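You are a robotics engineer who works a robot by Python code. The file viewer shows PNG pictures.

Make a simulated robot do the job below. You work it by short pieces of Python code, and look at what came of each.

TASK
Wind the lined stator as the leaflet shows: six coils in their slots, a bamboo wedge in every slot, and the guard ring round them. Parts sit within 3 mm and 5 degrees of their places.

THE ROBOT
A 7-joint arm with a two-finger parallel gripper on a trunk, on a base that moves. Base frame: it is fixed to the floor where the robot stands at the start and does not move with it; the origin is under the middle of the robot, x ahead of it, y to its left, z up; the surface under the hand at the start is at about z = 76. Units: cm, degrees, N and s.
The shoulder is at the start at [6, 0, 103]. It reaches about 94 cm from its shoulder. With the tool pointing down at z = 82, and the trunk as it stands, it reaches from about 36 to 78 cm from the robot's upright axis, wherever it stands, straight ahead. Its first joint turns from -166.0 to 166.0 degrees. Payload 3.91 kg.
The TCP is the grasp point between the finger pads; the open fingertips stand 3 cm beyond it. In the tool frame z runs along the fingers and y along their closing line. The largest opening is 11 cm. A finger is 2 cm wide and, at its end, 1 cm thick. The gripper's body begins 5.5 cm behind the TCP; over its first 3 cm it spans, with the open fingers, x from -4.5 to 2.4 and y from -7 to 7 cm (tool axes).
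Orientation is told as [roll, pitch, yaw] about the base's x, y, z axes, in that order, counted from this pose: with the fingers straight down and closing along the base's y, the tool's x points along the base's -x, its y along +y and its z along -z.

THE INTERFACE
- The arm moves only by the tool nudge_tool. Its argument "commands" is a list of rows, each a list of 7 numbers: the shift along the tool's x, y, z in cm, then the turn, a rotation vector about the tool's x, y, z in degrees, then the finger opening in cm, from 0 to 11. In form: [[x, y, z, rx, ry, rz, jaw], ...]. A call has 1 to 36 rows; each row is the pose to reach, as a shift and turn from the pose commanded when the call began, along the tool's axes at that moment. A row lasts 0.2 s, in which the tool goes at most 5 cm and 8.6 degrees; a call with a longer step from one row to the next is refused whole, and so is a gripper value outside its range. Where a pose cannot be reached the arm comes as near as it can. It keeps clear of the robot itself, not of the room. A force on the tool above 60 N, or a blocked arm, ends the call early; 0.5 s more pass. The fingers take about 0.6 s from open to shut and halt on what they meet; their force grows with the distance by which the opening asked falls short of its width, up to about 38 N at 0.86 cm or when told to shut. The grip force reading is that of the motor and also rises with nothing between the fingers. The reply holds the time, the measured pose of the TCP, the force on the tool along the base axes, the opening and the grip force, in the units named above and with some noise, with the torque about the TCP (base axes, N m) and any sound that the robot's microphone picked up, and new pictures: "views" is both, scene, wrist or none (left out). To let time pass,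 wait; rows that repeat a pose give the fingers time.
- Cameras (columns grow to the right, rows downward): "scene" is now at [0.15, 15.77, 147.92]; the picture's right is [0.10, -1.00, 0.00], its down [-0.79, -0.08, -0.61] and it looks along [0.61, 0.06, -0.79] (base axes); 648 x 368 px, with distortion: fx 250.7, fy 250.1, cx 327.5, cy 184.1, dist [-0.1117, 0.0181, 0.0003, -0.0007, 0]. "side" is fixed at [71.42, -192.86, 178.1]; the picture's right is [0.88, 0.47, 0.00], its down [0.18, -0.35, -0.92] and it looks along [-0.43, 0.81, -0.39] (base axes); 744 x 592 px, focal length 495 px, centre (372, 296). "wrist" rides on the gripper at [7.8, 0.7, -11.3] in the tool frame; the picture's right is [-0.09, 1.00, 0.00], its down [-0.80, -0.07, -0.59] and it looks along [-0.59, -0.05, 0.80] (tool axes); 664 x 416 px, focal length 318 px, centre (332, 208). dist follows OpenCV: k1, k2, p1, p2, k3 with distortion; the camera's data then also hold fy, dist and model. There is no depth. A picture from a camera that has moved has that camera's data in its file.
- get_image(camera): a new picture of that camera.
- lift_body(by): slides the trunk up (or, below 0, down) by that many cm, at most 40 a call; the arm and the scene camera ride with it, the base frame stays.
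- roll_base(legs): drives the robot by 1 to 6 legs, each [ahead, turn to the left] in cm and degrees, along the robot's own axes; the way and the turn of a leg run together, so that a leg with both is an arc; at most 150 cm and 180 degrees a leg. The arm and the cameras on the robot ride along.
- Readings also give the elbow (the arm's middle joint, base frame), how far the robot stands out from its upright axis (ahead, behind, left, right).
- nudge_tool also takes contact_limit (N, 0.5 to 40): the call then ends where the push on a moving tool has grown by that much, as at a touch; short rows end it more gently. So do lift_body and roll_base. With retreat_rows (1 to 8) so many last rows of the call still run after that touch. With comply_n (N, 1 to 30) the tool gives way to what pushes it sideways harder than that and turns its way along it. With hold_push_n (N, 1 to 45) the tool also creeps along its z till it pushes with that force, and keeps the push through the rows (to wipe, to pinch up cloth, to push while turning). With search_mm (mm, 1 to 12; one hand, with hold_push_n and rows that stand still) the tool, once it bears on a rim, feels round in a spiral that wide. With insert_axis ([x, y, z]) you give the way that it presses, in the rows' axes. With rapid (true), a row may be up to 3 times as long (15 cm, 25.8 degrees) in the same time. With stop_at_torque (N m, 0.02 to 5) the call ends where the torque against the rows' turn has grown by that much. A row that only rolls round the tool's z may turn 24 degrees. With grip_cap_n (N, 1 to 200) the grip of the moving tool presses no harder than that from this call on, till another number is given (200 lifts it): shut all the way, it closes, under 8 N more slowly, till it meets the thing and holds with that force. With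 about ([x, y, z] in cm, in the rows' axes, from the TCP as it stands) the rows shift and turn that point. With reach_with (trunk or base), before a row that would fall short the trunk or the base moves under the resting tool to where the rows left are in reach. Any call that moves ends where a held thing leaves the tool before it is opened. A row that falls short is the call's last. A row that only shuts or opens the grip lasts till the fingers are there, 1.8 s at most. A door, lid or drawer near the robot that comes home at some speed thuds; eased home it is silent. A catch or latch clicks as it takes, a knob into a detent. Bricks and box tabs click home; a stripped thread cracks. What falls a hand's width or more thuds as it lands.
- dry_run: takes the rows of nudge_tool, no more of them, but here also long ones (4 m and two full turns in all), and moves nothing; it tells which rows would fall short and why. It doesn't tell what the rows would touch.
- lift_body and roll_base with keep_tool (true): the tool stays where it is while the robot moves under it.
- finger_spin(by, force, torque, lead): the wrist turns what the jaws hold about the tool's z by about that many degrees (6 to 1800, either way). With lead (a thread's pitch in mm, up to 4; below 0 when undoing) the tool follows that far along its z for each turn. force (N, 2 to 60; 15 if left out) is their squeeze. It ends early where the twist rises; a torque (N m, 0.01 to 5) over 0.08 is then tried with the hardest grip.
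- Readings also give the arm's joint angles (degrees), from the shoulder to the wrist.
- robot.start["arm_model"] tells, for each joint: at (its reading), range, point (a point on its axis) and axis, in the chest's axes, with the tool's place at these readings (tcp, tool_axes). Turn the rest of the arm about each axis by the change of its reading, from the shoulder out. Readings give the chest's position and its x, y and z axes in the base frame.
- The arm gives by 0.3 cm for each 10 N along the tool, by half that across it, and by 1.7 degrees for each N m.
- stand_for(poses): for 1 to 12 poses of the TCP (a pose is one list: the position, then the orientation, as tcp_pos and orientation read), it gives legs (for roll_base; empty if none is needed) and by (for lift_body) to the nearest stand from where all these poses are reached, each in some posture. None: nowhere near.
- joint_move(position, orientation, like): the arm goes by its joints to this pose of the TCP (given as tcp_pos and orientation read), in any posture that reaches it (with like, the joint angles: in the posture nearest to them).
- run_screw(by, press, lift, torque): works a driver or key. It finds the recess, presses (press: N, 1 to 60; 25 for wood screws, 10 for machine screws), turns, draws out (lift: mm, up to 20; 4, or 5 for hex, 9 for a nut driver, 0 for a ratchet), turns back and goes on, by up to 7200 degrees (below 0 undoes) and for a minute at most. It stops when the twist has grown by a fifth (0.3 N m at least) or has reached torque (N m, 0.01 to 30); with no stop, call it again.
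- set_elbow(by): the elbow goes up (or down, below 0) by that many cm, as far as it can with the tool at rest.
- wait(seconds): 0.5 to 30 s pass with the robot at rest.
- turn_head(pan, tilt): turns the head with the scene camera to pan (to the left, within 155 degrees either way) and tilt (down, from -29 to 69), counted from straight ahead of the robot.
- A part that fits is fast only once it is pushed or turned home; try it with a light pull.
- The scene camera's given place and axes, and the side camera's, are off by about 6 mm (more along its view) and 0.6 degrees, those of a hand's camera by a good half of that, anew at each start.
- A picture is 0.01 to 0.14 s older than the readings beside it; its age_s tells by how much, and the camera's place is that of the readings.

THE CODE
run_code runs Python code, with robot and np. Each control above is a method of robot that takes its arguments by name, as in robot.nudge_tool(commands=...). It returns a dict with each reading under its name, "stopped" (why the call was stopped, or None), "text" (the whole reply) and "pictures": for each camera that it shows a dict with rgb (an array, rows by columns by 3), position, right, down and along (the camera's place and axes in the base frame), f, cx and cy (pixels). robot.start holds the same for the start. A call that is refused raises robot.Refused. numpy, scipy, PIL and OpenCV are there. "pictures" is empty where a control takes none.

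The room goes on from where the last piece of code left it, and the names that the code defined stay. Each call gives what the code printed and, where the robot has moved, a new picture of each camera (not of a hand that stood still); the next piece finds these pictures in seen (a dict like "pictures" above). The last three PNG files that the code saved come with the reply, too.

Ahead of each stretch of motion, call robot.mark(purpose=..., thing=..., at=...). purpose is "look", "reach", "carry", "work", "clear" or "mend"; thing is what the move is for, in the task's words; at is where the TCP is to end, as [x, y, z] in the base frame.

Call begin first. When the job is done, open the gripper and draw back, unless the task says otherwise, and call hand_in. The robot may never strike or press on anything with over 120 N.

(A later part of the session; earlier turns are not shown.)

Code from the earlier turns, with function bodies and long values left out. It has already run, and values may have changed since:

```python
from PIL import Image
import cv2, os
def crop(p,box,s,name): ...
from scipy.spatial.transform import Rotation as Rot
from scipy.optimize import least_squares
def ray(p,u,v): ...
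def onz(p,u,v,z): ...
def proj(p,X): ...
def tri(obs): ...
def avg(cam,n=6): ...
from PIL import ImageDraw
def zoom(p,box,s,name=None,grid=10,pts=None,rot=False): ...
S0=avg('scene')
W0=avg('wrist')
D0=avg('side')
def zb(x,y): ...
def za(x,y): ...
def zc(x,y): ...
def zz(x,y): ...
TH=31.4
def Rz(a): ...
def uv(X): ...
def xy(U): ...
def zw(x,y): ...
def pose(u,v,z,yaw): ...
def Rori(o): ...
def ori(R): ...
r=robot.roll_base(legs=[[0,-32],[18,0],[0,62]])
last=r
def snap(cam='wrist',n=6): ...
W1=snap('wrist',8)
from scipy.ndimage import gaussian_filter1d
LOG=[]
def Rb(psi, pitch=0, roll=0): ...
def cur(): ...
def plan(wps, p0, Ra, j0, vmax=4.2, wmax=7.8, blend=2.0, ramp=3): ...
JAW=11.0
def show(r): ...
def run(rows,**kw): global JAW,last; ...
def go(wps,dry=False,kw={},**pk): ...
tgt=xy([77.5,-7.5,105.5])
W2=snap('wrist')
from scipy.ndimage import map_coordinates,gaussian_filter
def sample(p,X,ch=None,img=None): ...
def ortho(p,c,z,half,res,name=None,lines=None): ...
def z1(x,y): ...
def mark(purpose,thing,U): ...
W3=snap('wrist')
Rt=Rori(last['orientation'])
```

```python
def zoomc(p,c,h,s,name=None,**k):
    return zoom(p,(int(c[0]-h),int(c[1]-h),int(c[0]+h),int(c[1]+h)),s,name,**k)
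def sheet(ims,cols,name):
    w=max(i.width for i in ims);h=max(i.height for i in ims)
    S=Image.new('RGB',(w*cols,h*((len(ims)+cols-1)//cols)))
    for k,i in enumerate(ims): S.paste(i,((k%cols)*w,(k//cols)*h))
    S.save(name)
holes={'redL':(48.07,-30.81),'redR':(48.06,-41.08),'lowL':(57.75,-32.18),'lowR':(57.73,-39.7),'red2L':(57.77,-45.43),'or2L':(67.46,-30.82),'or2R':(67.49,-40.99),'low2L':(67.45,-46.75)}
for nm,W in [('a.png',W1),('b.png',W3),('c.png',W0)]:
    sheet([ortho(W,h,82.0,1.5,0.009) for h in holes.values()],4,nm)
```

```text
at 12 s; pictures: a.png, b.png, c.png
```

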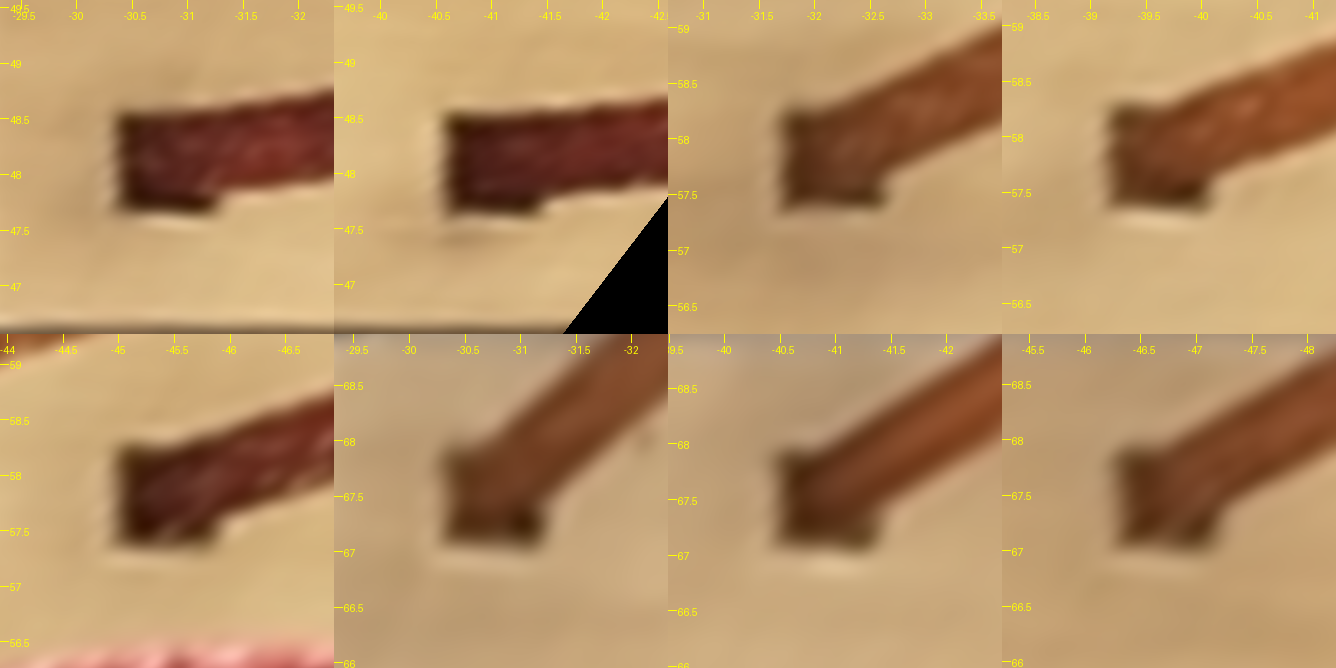

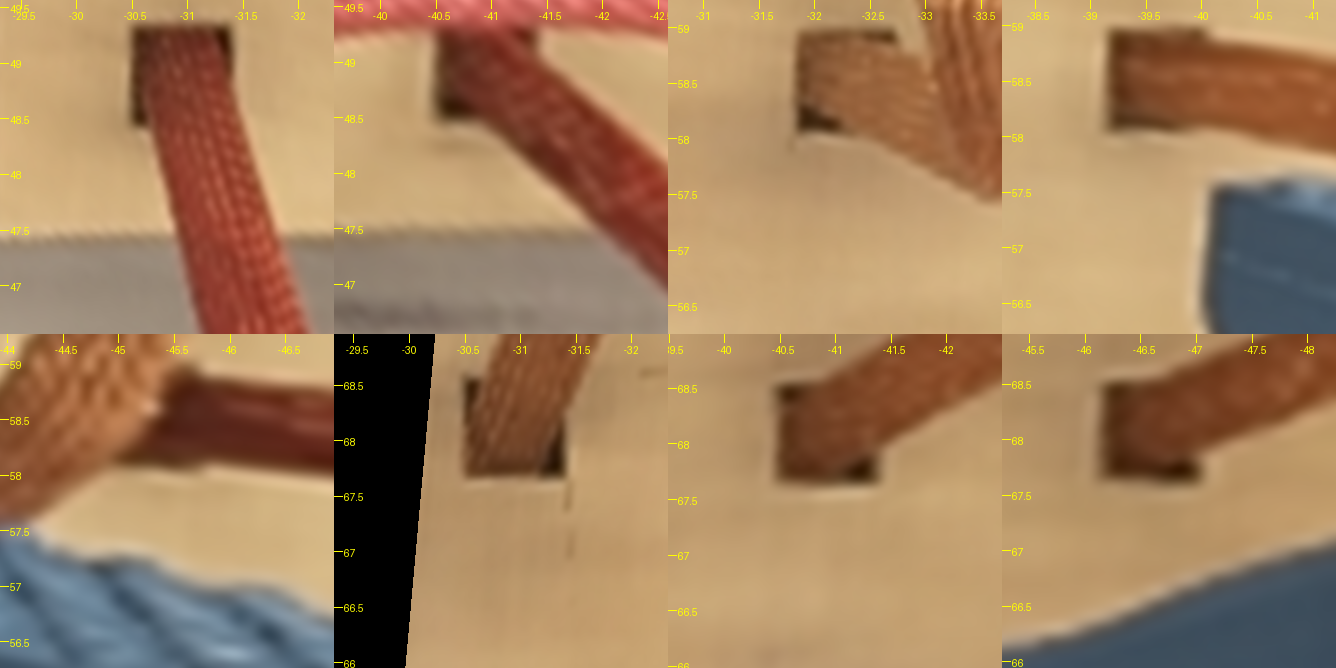

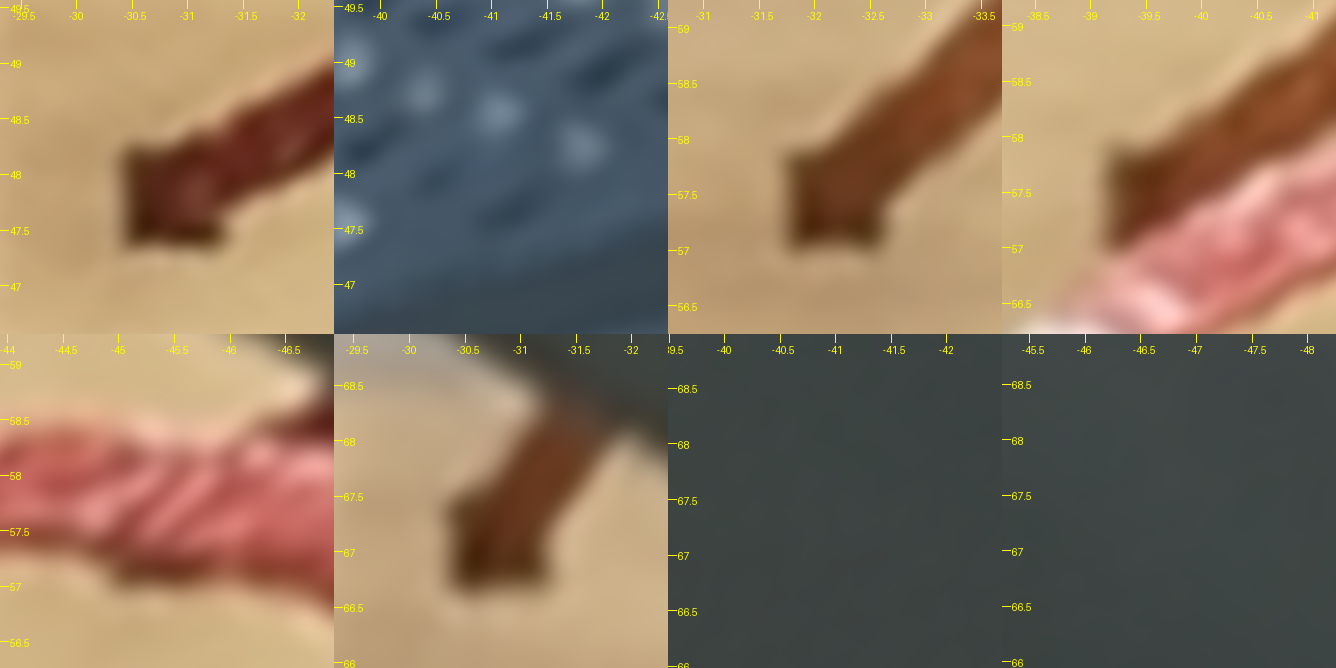

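```python
W1['r']=r if False else None
# nominal camera pose in the tool frame (mean of the readings so far)
def Mcam(p): return np.stack([p['right'],p['down'],p['along']],1)
Rc0=np.array([[-0.0887,-0.8002,-0.5931],[0.9961,-0.0715,-0.0524],[-0.0005,-0.5956,0.8033]]);U_,_,V_=np.linalg.svd(Rc0);Rc0=U_@V_
tc0=np.array([7.88,0.62,-11.28])
def camc(p,he,dv=None):
    # camera with mount correction he (rotvec deg, shift cm, in camera axes)
    q=dict(p);M=Mcam(p);pos=np.array(p['position'])+M@he[3:6];M=M@Rot.from_rotvec(he[:3],degrees=True).as_matrix()
    if dv is not None: pos=pos+dv[3:];M=Rot.from_rotvec(dv[:3],degrees=True).as_matrix()@M
    q['position']=pos;q['right'],q['down'],q['along']=M.T
    return q
def toolcam(he): return camc({'position':tc0,'right':Rc0[:,0],'down':Rc0[:,1],'along':Rc0[:,2],'f':318.1,'cx':332.,'cy':208.},he)
# stator edge model: st=[u,v,z,phi,Rbore,Rg,wg,Rg2,ws,Rs]
def st_pts(st):
    P=[];N=[];K=[]
    for k in range(12):
        a=np.radians(st[3]+30*k);e=np.array([np.cos(a),np.sin(a)]);t=np.array([-e[1],e[0]])
        for s in (-.6,-.3,0,.3,.6): P.append(e*st[4]+t*s);N.append(e);K.append(0)
        a=np.radians(st[3]+30*k+15);e=np.array([np.cos(a),np.sin(a)]);t=np.array([-e[1],e[0]])
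        for s in (-1,1):
            P.append(e*st[5]+t*s*.36);N.append(-e);K.append(1)
            P.append(e*(st[5]+.24)+t*s*st[6]);N.append(t*s);K.append(2)
            for rr in (4.95,5.35): P.append(e*rr+t*s*st[8]);N.append(t*s);K.append(3)
        P.append(e*st[9]);N.append(e);K.append(4)
    P=np.array(P)+st[:2];N=np.array(N)
    P=np.c_[P,np.full(len(P),st[2])];N=np.c_[N,np.zeros(len(N))]
    return P@Rz(TH).T,N@Rz(TH).T,np.array(K)
def edges(p,X,N,rng=.2,img=None,thr=25,step=.01):
    # N points from dark to bright; returns 3D edge points on the model's plane and strength
    g=p['rgb'].astype(float).mean(2) if img is None else img
    s=np.arange(-rng-.06,rng+.0601,step);T=np.cross(N,[0,0,1.])
    pr=0
    for o in (-.05,0,.05):
        q=proj(p,(X[:,None]+N[:,None]*s[None,:,None]+T[:,None]*o).reshape(-1,3))
        pr=pr+map_coordinates(g,[q[:,1],q[:,0]],order=3,mode='nearest').reshape(len(X),-1)/3
    d=gaussian_filter1d(pr,3,axis=1,order=1);d[:,:6]=0;d[:,-6:]=0
    i=d.argmax(1);ar=np.arange(len(X))
    st_=pr[ar,np.clip(i+10,0,len(s)-1)]-pr[ar,np.clip(i-10,0,len(s)-1)]
    q=proj(p,X);ok=(st_>thr)&(i>6)&(i<len(s)-7)&(q[:,0]>3)&(q[:,0]<660)&(q[:,1]>3)&(q[:,1]<235)
    E=X+N*s[i][:,None];a=proj(p,E);b=proj(p,E+T*.1)-a;n=np.c_[-b[:,1],b[:,0]];n/=np.linalg.norm(n,axis=1)[:,None]
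    return a,n,ok
def fit_stator(p,st,free=(0,1,2,3),kinds=(0,1,2),rngs=(.3,.15,.12),mask=None):
    st=np.array(st,float);free=list(free)
    for rng in rngs:
        X,N,K=st_pts(st);a,n,ok=edges(p,X,N,rng);ok&=np.isin(K,kinds)
        if mask is not None: ok&=mask[np.clip(a[:,1].round().astype(int),0,415),np.clip(a[:,0].round().astype(int),0,663)]
        def f(x):
            s=st.copy();s[free]=x;return (((proj(p,st_pts(s)[0])-a)*n).sum(1))[ok]
        r_=least_squares(f,st[free],loss='cauchy',f_scale=.3);st[free]=r_.x
    return st,(a,n,ok),np.median(np.abs(r_.fun))
st1,e1,m=fit_stator(W1,[55.02,-11.52,88.5,0,3.8,4.14,.57,4.6,.4,5.72],free=(0,1,3,4,5,6,8,9),kinds=(0,1,2,3,4));print(np.array2string(st1,precision=3),m,e1[2].sum())
st0,e0,m=fit_stator(W0,[54.65,-11.65,88.5,0,3.8,4.14,.57,4.6,.4,5.72],free=(0,1,3,4,5,6,8,9),kinds=(0,1,2,3,4));print(np.array2string(st0,precision=3),m,e0[2].sum())
hobs={1:dict(redL=(168,163),redR=(159,163.5),lowL=(164,159.5),lowR=(157,157),red2L=(166,162.5),or2L=(159.5,164.5),or2R=(159,167),low2L=(166,166)),
3:dict(redL=(182.5,77.5),redR=(153,72),lowL=(178,81.5),lowR=(156,80),or2L=(181.5,94),or2R=(159.5,99.5),low2L=(149.5,98)),
0:dict(redL=(174,197.5),lowL=(167.5,200),lowR=(154,201),or2L=(165,210))}
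VW={0:W0,1:W1,3:W3}
POBS=[]
for k,d in hobs.items():
    for nm,(x,y) in d.items():
        h=holes[nm];POBS.append((k,nm,proj(VW[k],xy([h[0]+1.5-y*.009,h[1]+1.5-x*.009,82.0]))[0]))
EOBS={0:e0,1:e1}
FOBS=[(-1.26,(300.7,144.9)),(1.26,(354.9,140.1)),(-5.495,(218.1,151.5)),(5.495,(440.1,133.5))]
def BA(st_init,verbose=True,pv=(.06,.05),off=True):
    names=list(holes);vs=list(VW)
    x0=np.r_[np.zeros(6),st_init,82.0,np.array([holes[n] for n in names]).ravel(),[.85,3,0],np.zeros(6*len(vs))]
    def un(x): return x[:6],x[6:16],x[16],x[17:17+2*len(names)].reshape(-1,2),x[17+2*len(names):20+2*len(names)],x[20+2*len(names):].reshape(-1,6)
    def f(x):
        he,st,zs,H,fg,dv=un(x);R=[he[:3]/.3,he[3:]/.25,(dv[:,:3]/pv[0]).ravel(),(dv[:,3:]/pv[1]).ravel(),(fg-[.85,3,0])/[.15,.04,.04],[st[7]-4.6]]
        C={k:camc(VW[k],he,dv[i]) for i,k in enumerate(vs)}
        for k,nm,q in POBS: R.append((proj(C[k],xy([*H[names.index(nm)],zs]))[0]-q)/.3)
        X,_,K=st_pts(st)
        for k,(a,n,ok) in EOBS.items():
            e=((proj(C[k],X)-a)*n).sum(1)[ok]/np.where(K[ok]>=3,1.2,.5); R.append(np.sign(e)*np.sqrt(np.log1p(e*e*2)/2))
        T=toolcam(he)
        for y,q in FOBS: R.append((proj(T,[fg[0],y+np.sign(y)*fg[2],fg[1]])[0]-q)/.7)
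        return np.concatenate(R)
    r_=least_squares(f,x0);he,st,zs,H,fg,dv=un(r_.x);sd=np.sqrt(np.diag(np.linalg.inv(r_.jac.T@r_.jac)))
    if verbose:
        A=lambda a:np.array2string(np.array(a),precision=3)
        print('cost',r_.cost,'he',A(he),A(sd[:6]));print('st',A(st),A(sd[6:10]));print('zs',zs,sd[16],'fg',fg);print(dict(zip(names,H.round(2).tolist())));print(A(dv));print('finger res',r_.fun[-2*len(FOBS):]*.7)
    return he,st,zs,dict(zip(names,H)),dict(zip(vs,dv))
HE,ST,ZS,HOLE,DV=BA(st1)
```

```text
[ 55.011 -11.511  88.5    -0.105   3.782   4.149   0.568   4.6     0.384   5.716] 0.10575548231900037 168
[ 54.669 -11.641  88.5    -0.008   3.763   4.133   0.565   4.6     0.382   5.692] 0.10436485545167651 164
cost 17.78390567569577 he [-0.396  0.317 -0.083  0.127  0.204 -0.232] [0.111 0.119 0.133 0.04  0.088 0.097]
st [ 55.619 -11.533  87.817   0.194   3.897   4.278   0.586   4.6     0.396   5.894] [0.091 0.064 0.196 0.177]
zs 81.24579808524777 0.14586787745821211 fg [0.97 3.01 0.06]
{'redL': [48.62, -31.33], 'redR': [48.66, -41.76], 'lowL': [58.62, -32.69], 'lowR': [58.64, -40.33], 'red2L': [58.66, -46.29], 'or2L': [68.59, -31.27], 'or2R': [68.63, -41.69], 'low2L': [68.63, -47.65]}
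[[ 0.043 -0.019  0.021 -0.005  0.037  0.018]
 [-0.049 -0.025  0.02   0.019 -0.035  0.024]
 [ 0.009 -0.002 -0.031 -0.014 -0.002 -0.042]]
finger res [ 0.51 -0.18 -0.85  0.4   0.02 -0.15  0.53  0.09]
at 12 s; pictures: none, as the robot has not moved
```

```python
def C(k): return camc(VW[k],HE,DV.get(k))
def z3(x,y): return (200+x/5-.5,y/5-.5)
for nm,o in [('tieL',[(C(1),*z1(505,772)),(C(3),*z3(657,390))]),('tieR',[(C(1),*z1(228,793)),(C(3),*z3(698,903))]),('red tieL',[(C(1),*z1(255,422)),(C(3),157.5,83.5)]),('or2 tieR',[(C(1),*z1(418,1180)),(C(3),506,191)])]:
    X,e=tri(o);print(nm,uv(X),e)
def tube_obs(p,X,Tn,rad,rng=2.5,thr=12):
    # silhouettes of a round rod round the centre points X (tangents Tn); returns centre pixel, normal, half width, ok
    im=p['rgb'].astype(float);a=proj(p,X);b=proj(p,X+Tn*.05)-a;b/=np.linalg.norm(b,axis=1)[:,None];n=np.c_[-b[:,1],b[:,0]]
    d=X-p['position'];w=np.cross(Tn,d);w/=np.linalg.norm(w,axis=1)[:,None]
    hw=np.abs(((proj(p,X+w*rad)-a)*n).sum(1));s=np.arange(-rng-1.5,rng+1.51,.1);out=[];ok=np.ones(len(X),bool)
    for sg in (-1,1):
        pr=0
        for o in (-1.5,0,1.5):
            q=a[:,None]+n[:,None]*(sg*(hw[:,None]+s[None]))[...,None]+b[:,None]*o
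            pr=pr+np.stack([map_coordinates(im[...,c],[q[...,1],q[...,0]],order=3,mode='nearest') for c in range(3)],-1)/3
        g=np.linalg.norm(gaussian_filter1d(pr,5,axis=1,order=1),axis=2)*10;g[:,:15]=0;g[:,-15:]=0
        i=g.argmax(1);ok&=(g.max(1)>thr)&(i>15)&(i<len(s)-16);out.append(sg*(hw+s[i]))
    c=a+n*((out[0]+out[1])/2)[:,None];h=(out[1]-out[0])/2
    ok&=(a[:,1]>2)&(a[:,1]<235)&(a[:,0]>2)&(a[:,0]<661)
    return c,n,h/hw*rad,ok
# coil model in its own frame: origin midway between the legs at the bow's height, +x toward the bow's apex
def coil_pts(half,ap,Ra,legz,amax):
    X=[];T=[];K=[]
    for sg in (1,-1):
        for z in legz: X.append([0,sg*half,z]);T.append([0,0,1]);K.append(0 if sg>0 else 1)
    for a in np.radians(np.linspace(-amax,amax,17)): X.append([ap-Ra+Ra*np.cos(a),Ra*np.sin(a),0]);T.append([-np.sin(a),np.cos(a),0]);K.append(2)
    return np.array(X,float),np.array(T,float),np.array(K)
def place(X,T,x,base=None):
    R=Rot.from_rotvec(x[3:6],degrees=True).as_matrix();B=Rz(TH) if base is None else base
    return (X@R.T+x[:3])@B.T,T@R.T@B.T
def fit_coil(cams,x0,legz,amax,free,prior=None,rad=(.35,.35,.37),name=None,rngs=(4,2,1.5),base=None,vis=None):
    # x: pos(3), rotvec(3), half, ap, Ra
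    x=np.array(x0,float);free=list(free)
    for rng in rngs:
        X,T,K=coil_pts(*x[6:9],legz,amax);Xw,Tw=place(X,T,x,base);rr=np.array(rad)[K][:,None]
        O=[tube_obs(p,Xw,Tw,np.mean(rad),rng) for p in cams]
        O=[(c,n,h,ok&(np.abs(h-rr[:,0])<.09)&(True if vis is None else vis(p,c))) for p,(c,n,h,ok) in zip(cams,O)]
        def f(y):
            z=x.copy();z[free]=y;X,T,K=coil_pts(*z[6:9],legz,amax);Xw,_=place(X,T,z,base)
            R=[(((proj(p,Xw)-c)*n).sum(1))[ok]/.3 for p,(c,n,h,ok) in zip(cams,O)]
            R=[np.sign(e)*np.sqrt(np.log1p(e*e)) for e in R]
            if prior: R.append(prior(z))
            return np.concatenate(R)
        r_=least_squares(f,x[free]);x[free]=r_.x
    sd=np.sqrt(np.diag(np.linalg.pinv(r_.jac.T@r_.jac)))
    print('fit',np.array2string(x,precision=3),'sd',np.array2string(sd,precision=3),'rms',np.sqrt(np.mean(r_.fun**2)).round(2),[[int((ok&(K==k)).sum()) for k in range(3)] for c,n,h,ok in O],[[np.median(h[ok&(K==k)]).round(3) if (ok&(K==k)).any() else 0 for k in range(3)] for c,n,h,ok in O])
    if name:
        X,T,K=coil_pts(*x[6:9],legz,amax);Xw,_=place(X,T,x,base);ims=[]
        for p in cams:
            q=proj(p,Xw);lo=np.maximum(q.min(0)-25,0).astype(int);hi=(q.max(0)+25).astype(int)
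            ims.append(zoom(p,(*lo,*hi),min(700/(hi-lo)[0] if len(cams)>1 else 1100/(hi-lo)[0],900/(hi-lo)[1]),pts=q))
        sheet(ims,len(ims),name)
    return x
xl=fit_coil([C(1),C(3)],[58.7,-36.5,89.4,0,0,0,3.82,3.1,6.9],np.linspace(-7.2,-2.2,11),24,range(9),name='a.png')
```

```text
tieL [ 61.05 -33.02  89.43] [array([0.3, 0.2]), array([-0.4,  0.4])]
tieR [ 61.02 -40.07  89.27] [array([0.5, 0.1]), array([-0.4,  0.6])]
red tieL [ 52.36 -31.9   91.78] [array([-0., -0.]), array([ 0., -0.])]
or2 tieR [ 72.38 -41.19  90.51] [array([0.1, 0.1]), array([-0.3,  0.1])]
fit [ 58.866 -36.528  89.038   0.455   1.51    0.224   3.828   3.055   7.205] sd [0.021 0.036 0.032 0.445 0.234 0.091 0.017 0.024 0.265] rms 0.73 [[11, 10, 17], [5, 10, 11]] [[np.float64(0.385), np.float64(0.389), np.float64(0.351)], [np.float64(0.394), np.float64(0.395), np.float64(0.396)]]
at 12 s; pictures: a.png
```

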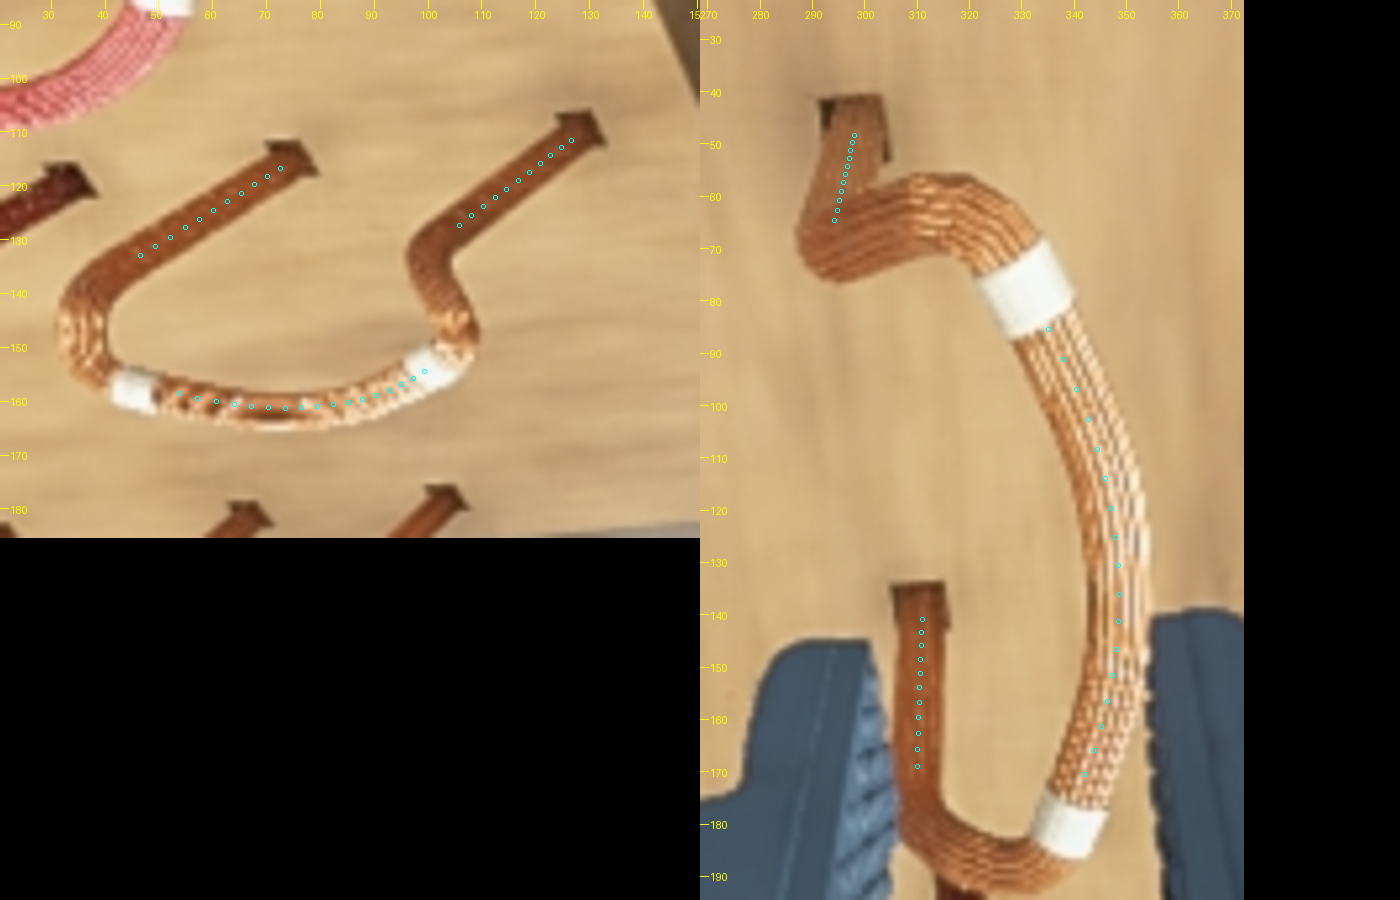

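```python
def tool_from_cam(p):
    R=Mcam(p)@Rc0.T;U_,_,V_=np.linalg.svd(R);R=U_@V_
    return np.array(p['position'])-R@tc0,R
CH=[]   # chain of (row from the previous pose or None, readings [(p,R),..])
def meas(r): return np.array(r['tcp_pos'],float),Rori(r['orientation'])
def est(verbose=False,n=10):
    ch=CH[-n:]
    for i in range(len(ch)-1,-1,-1):
        if ch[i][0] is None: ch=ch[i:];break
    p0,Ra=ch[-1][1][0] if ch[-1][1] else meas(last)
    def f(x):
        p=p0+x[:3];R=Rot.from_rotvec(x[3:],degrees=True).as_matrix()@Ra;out=[np.array(x)*.01];w=1
        for row,ms in ch[::-1]:
            for pm,Rm in ms: out.append(w*np.r_[(pm-p)/.07,Rot.from_matrix(Rm@R.T).as_rotvec(degrees=True)/.15])
            if row is None: break
            R=R@Rot.from_rotvec(row[3:6],degrees=True).as_matrix().T;p=p-R@np.array(row[:3]);w*=.93
        return np.concatenate(out)
    r_=least_squares(f,np.zeros(6))
    if verbose: print(r_.fun[6:].reshape(-1,6)*[.07,.07,.07,.15,.15,.15])
    return p0+r_.x[:3],Rot.from_rotvec(r_.x[3:],degrees=True).as_matrix()@Ra
m1=(np.array([48.62,24.04,112.14]),Rori([0,.1,30.9]))
row2=plan([(tgt,Rb(0,36),2.5)],*m1,11)[-1]
row3=plan([(xy([60.7,-36,97]),Rb(-90),2.6)],*meas(LOG[0]),2.5)[-1]
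CH+= [(None,[m1,tool_from_cam(W1)]),(row2,[meas(LOG[0]),tool_from_cam(W2)]),(row3,[meas(LOG[1]),tool_from_cam(W3)])]
p,R=est(True);print(uv(p),ori(R))
def cur(): return est()
def run(rows,free=True,**kw):
    global last,JAW
    kw.setdefault('views','wrist')
    r=robot.nudge_tool(commands=rows,**kw); last=r; JAW=rows[-1][6]; LOG.append(r); show(r)
    ms=[meas(r)]+([tool_from_cam(r['pictures']['wrist'])] if 'wrist' in r['pictures'] else [])
    broke=r['stopped'] is not None or any(k in kw for k in ('hold_push_n','comply_n','search_mm'))
    CH.append((None if broke else rows[-1],ms if (free or broke) else []))
    return r
def look(key=None,n=5):
    W=snap('wrist',n);W['r']=last;W['cmd']=cur()
    if key is not None: ALL[key]=W
    return W
ALL={}
go([(xy([61.75,-36.52,94.5]),Rb(-90),2.2),(xy([61.75,-36.52,91.6]),None,2.2)],vmax=3)
W4=look(4)
p,R=est(True);print(uv(p),ori(R))
zoom(W4,(220,60,440,240),6,'a.png')
```

```text
[[ 0.05  0.1  -0.01  0.07 -0.16  0.07]
 [-0.01 -0.05  0.02  0.15 -0.1   0.05]
 [ 0.04 -0.13  0.04 -0.05  0.21  0.07]
 [ 0.04 -0.11 -0.    0.01  0.15  0.04]
 [-0.    0.12 -0.04 -0.12  0.05  0.05]
 [-0.12  0.07 -0.01 -0.04  0.04 -0.01]]
[ 60.73 -35.85  96.93] [  0.22  -0.08 -58.67]
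t 12.7 uvz [ 61.83 -36.55  91.63] rpy -0.1 -0.2 psi -90.0 F [-0.08  0.64  0.6 ] T [-0.01  0.01 -0.02] w 2.23 0.1 stop None
  > joints allow a turn about the tool's z of: [150.0, -290.0]
[[ 0.07  0.06 -0.   -0.16 -0.01 -0.01]
 [ 0.01 -0.16  0.05 -0.05  0.07  0.  ]
 [ 0.03  0.12 -0.04  0.13 -0.15  0.06]
 [-0.03 -0.01 -0.01  0.2  -0.08  0.04]
 [ 0.02 -0.1   0.04  0.01  0.21  0.06]
 [ 0.02 -0.08  0.    0.06  0.15  0.03]
 [-0.02  0.13 -0.04 -0.06  0.05  0.04]
 [-0.13  0.08 -0.01  0.01  0.04 -0.02]]
[ 61.75 -36.56  91.63] [ -0.03  -0.06 -58.59]
at 13 s; pictures: scene, wrist, side, a.png
```

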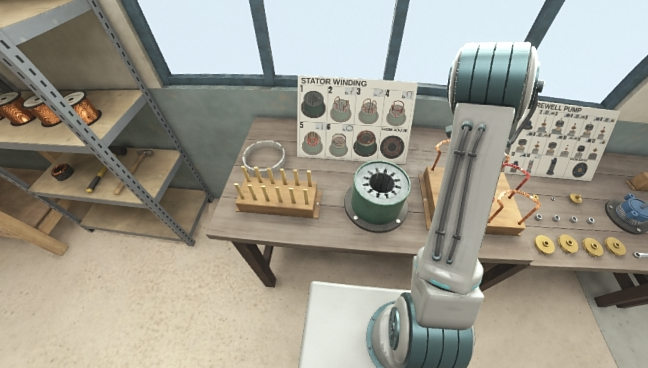

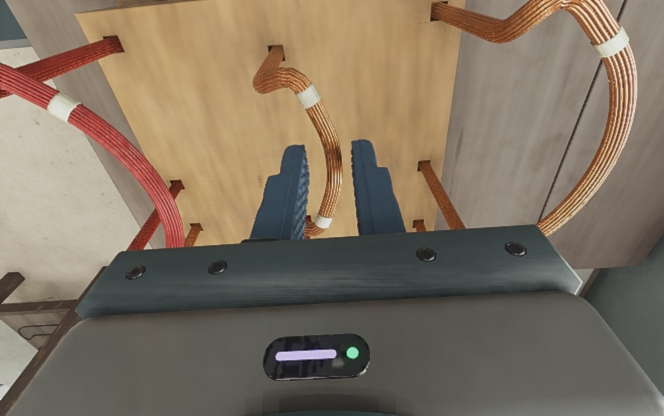

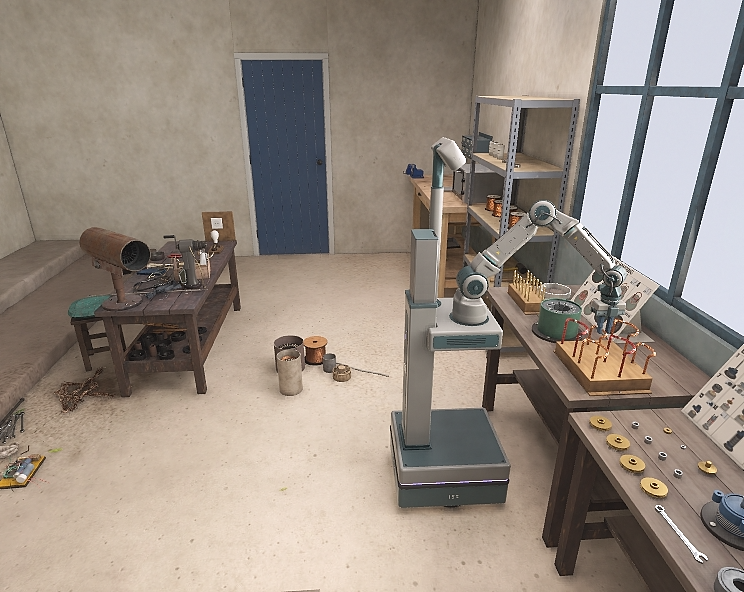

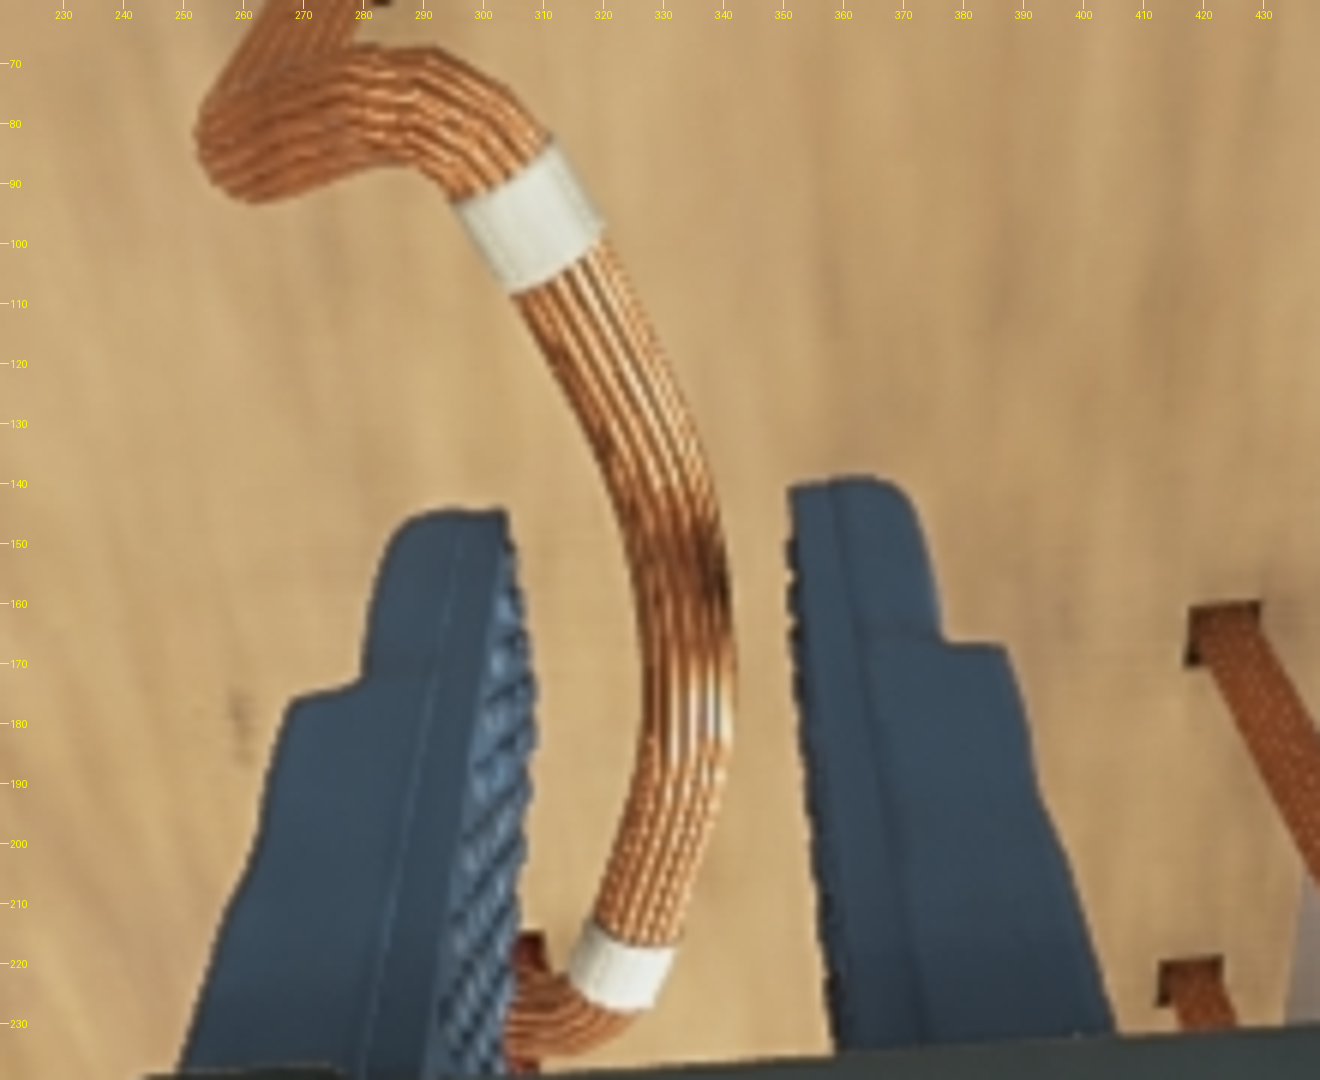

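```python
TC=toolcam(HE)
def ties(a,b,sp):
    for z in np.arange(1.5,3.5,.005):
        A=onz(TC,*a,z);B=onz(TC,*b,z)
        if np.linalg.norm(A-B)>=sp: return A,B
print(ties((307.8,95.8),(322.8,220.3),7.05))
print(onz(TC,334.2,168,2.3))
X,e=tri([(C(1),*z1(505,772)),(C(3),*z3(657,390)),(camc(W4,HE),307.8,95.8)]);print(uv(X),e)
X,e=tri([(C(1),*z1(228,793)),(C(3),*z3(698,903)),(camc(W4,HE),322.8,220.3)]);print(uv(X),e)
r=run([[0,0,0,0,0,0,0]])
W5=look(5)
zoom(W5,(220,30,440,240),5,'a.png')
```

```text
(array([ 3.49, -0.63,  2.51]), array([-3.56, -0.69,  2.51]))
[-0.09  0.24  2.3 ]
[ 61.06 -33.08  89.39] [array([0.1, 0.1]), array([-0.2,  1.3]), array([-0.1, -1.6])]
[ 61.01 -40.08  89.31] [array([0.2, 0.2]), array([-0.5,  1. ]), array([ 0.1, -1.1])]
t 13.3 uvz [ 61.84 -36.55  91.65] rpy 0.0 -0.2 psi -90.2 F [-0.67  0.06  0.6 ] T [ 0.02 -0.   -0.13] w 0.89 37.8 stop None
  > mean force: [-0.57, 0.16, 0.64]
  > joints allow a turn about the tool's z of: [150.0, -290.0]
at 13 s; pictures: scene, wrist, side, a.png
```

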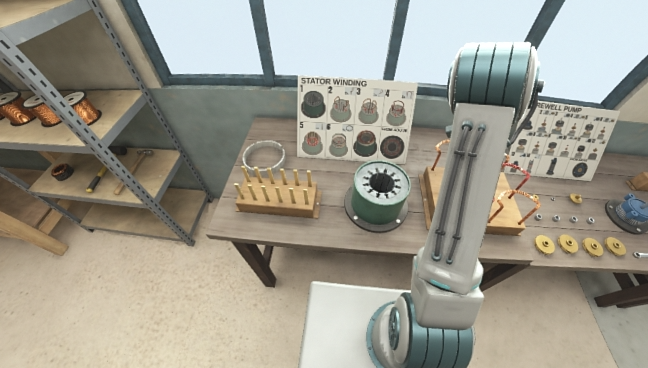

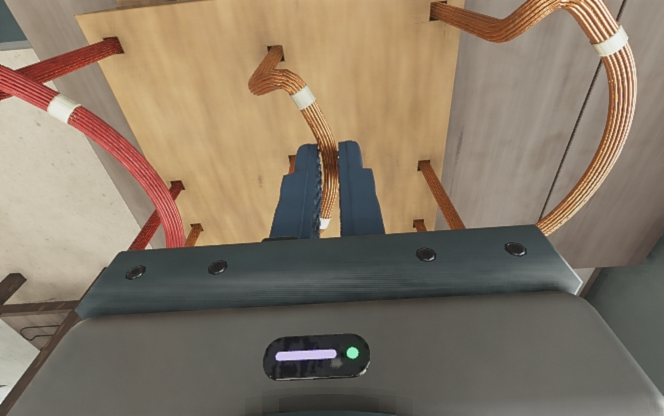

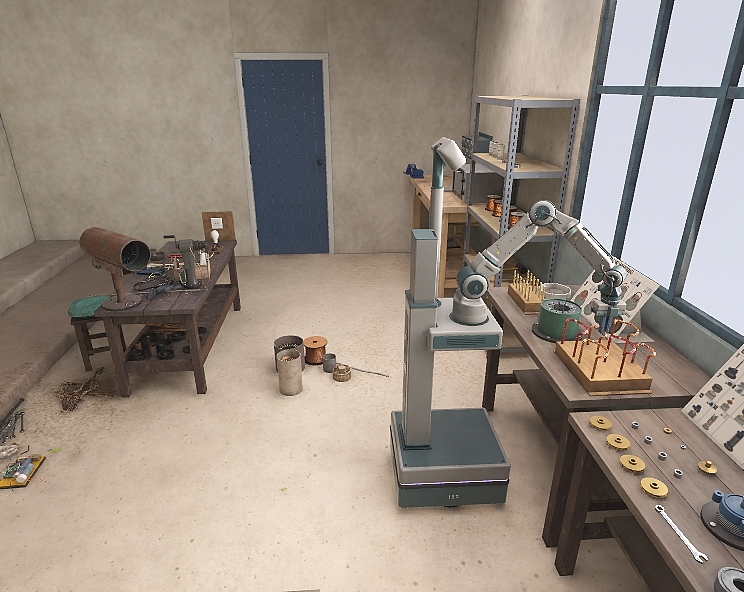

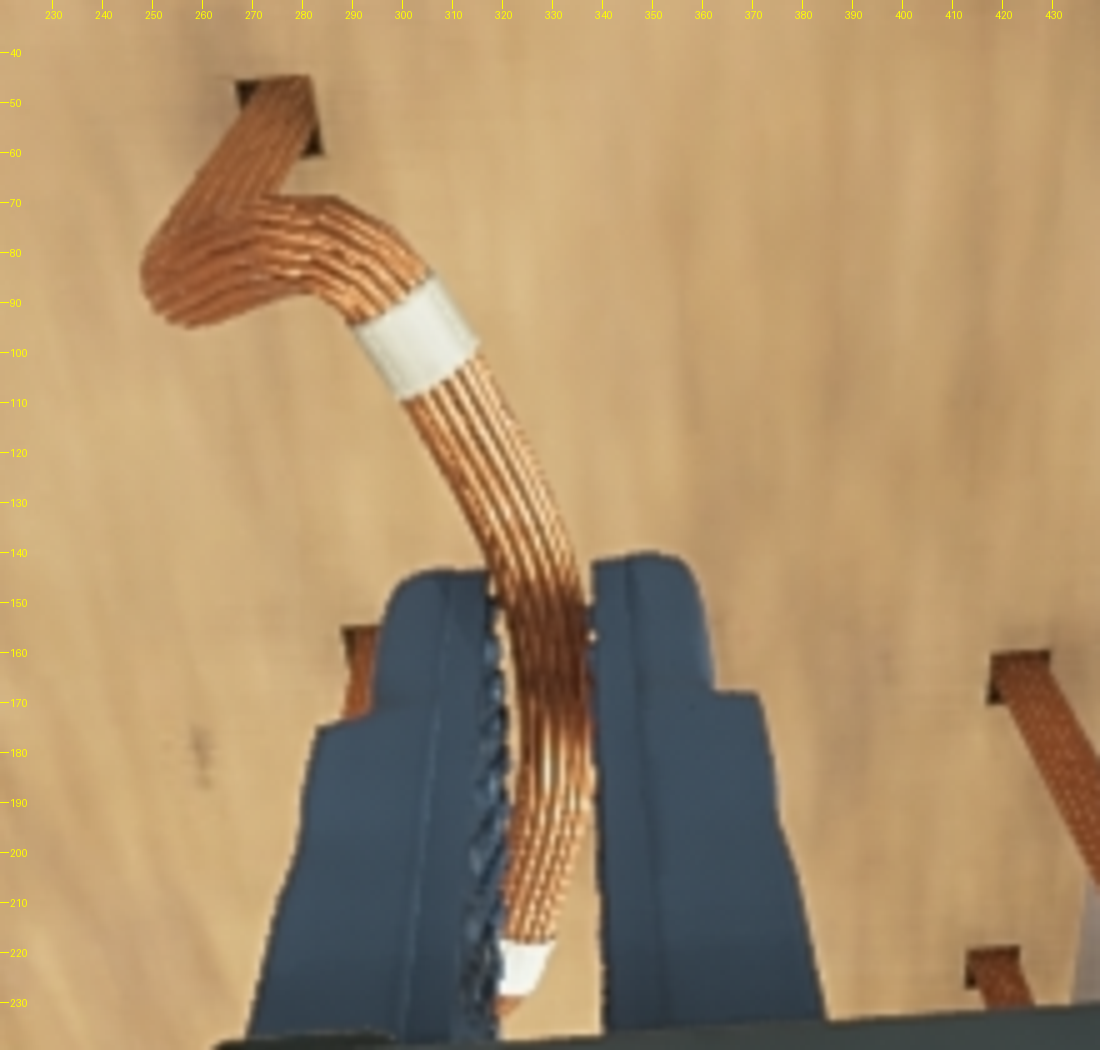

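```python
mark('carry','first small coil',[55.6,-4.68,91.8])
p,R=cur();U=uv(p)
go([(xy([U[0],U[1],97]),None,0,1.6),(xy([U[0],U[1],105]),None,0),(xy([55.6,-4.68,105]),Rb(0.2),0)],blend=2.5)
W6=look(6)
zoom(W6,(170,0,420,240),5,'a.png')
```

```text
t 17.5 uvz [ 55.61  -4.49 105.04] rpy 0.0 0.0 psi 0.1 F [-0.48  0.18 -1.3 ] T [ 0.02 -0.    0.  ] w 0.88 38.1 stop None
  > joints allow a turn about the tool's z of: [220.0, -190.0]
at 18 s; pictures: scene, wrist, side, a.png
```

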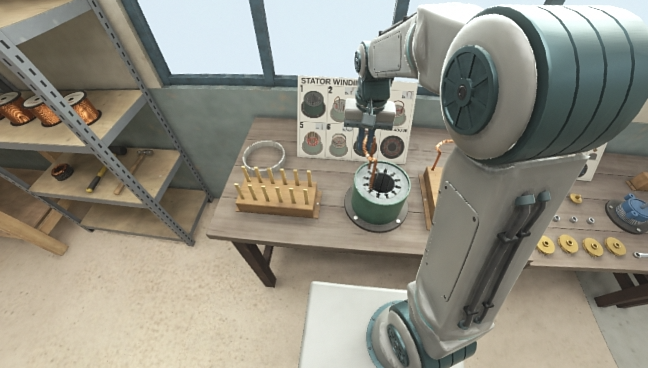

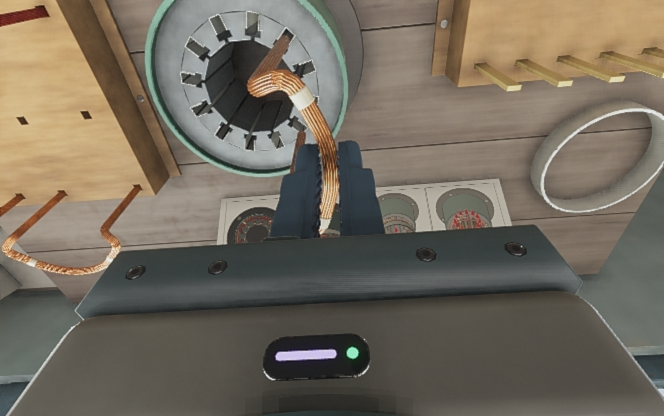

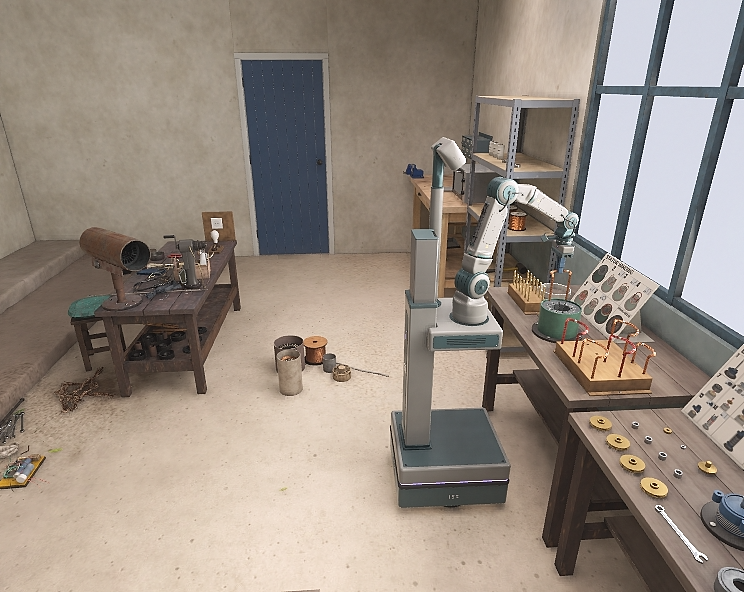

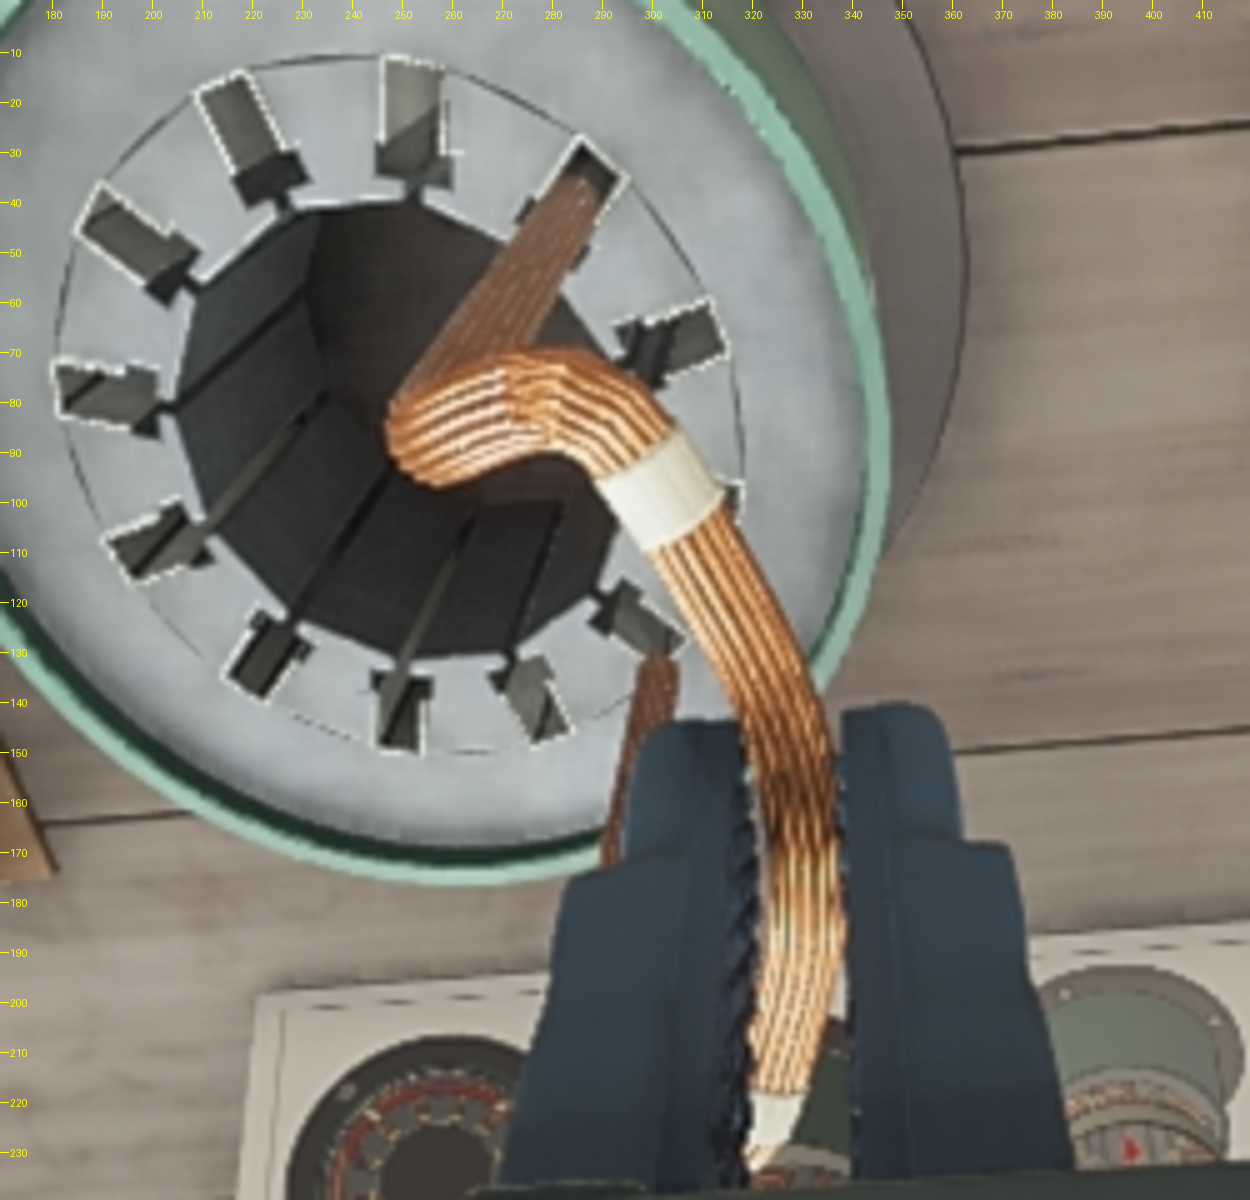

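```python
def copper_mask(p,d=3):
    im=p['rgb'].astype(int);m=(im[...,0]-im[...,2]>28)|(im[...,2]-im[...,0]>18)&(im.mean(2)<110)
    return ~(cv2.dilate(m.astype(np.uint8),np.ones((2*d+1,2*d+1)))>0)
def addview(k,W,mask=None,rngs=(.3,.15,.12)):
    p=camc(W,HE);s,e,m=fit_stator(p,ST,kinds=(0,1,2,3,4),mask=copper_mask(W) if mask is None else mask,rngs=rngs);print('stator here',np.array2string(s[:4],precision=3),m.round(2),e[2].sum())
    VW[k]=W;EOBS[k]=e;return s
s6=addview(6,W6)
def addholes(k,W,d):
    for nm,q in d.items(): POBS.append((k,nm,np.array(q,float)))
BT=np.array([[0,1,0],[1,0,0],[0,0,-1.]]).T
def tcam(W): q=toolcam(HE);q['rgb']=W['rgb'];return q
def notfinger(p,c): 
    im=p['rgb'].astype(int);m=((im[...,2]-im[...,0]>12)&(im.mean(2)<110)).astype(np.uint8);m=cv2.dilate(m,np.ones((3,3)))
    return np.ones(len(c),bool)
def pri(z):
    R=Rot.from_rotvec(z[3:6],degrees=True).as_matrix();ap=z[:3]+R@[z[7],0,0]
    return np.array([(ap[0]-.03)/.04,(ap[2]+2.45)/.1,(ap[1]+.05)/.1,z[3]/.5,z[5]/1.])
xh=fit_coil([tcam(W6)],[-3.03,0,-2.45,0,0,0,3.82,3.06,6.9],np.linspace(-11.5,-4,16),24,range(6),prior=pri,rad=(.39,.39,.39),name='a.png',base=BT)
print(ties((284.1,34),(301.1,130.5),7.64) , [ (onz(TC,284.1,34,z),onz(TC,301.1,130.5,z)) for z in (13.5,14,14.5,15)])
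S6=snap('scene');D6=snap('side')
sheet([zoomc(S6,(375,160),35,10),zoomc(D6,(560,290),35,10)],2,'b.png')
sheet([zoomc(W6,(285,40),18,19,grid=5),zoomc(W6,(300,132),18,19,grid=5)],2,'c.png')
```

```text
stator here [ 55.637 -11.478  87.851   0.253] 0.12 134
fit [-2.999  0.034 -2.404 -0.174  0.068  1.484  3.82   3.06   6.9  ] sd [0.009 0.039 0.083 0.381 0.254 0.367] rms 0.89 [[12, 2, 9]] [[np.float64(0.418), np.float64(0.384), np.float64(0.392)]]
None [(array([ 4.49, -2.8 , 13.5 ]), array([-2.69, -2.63, 13.5 ])), (array([ 4.42, -2.87, 14.  ]), array([-2.9, -2.7, 14. ])), (array([ 4.35, -2.94, 14.5 ]), array([-3.11, -2.76, 14.5 ])), (array([ 4.29, -3.01, 15.  ]), array([-3.32, -2.83, 15.  ]))]
at 18 s; pictures: a.png, b.png, c.png
```

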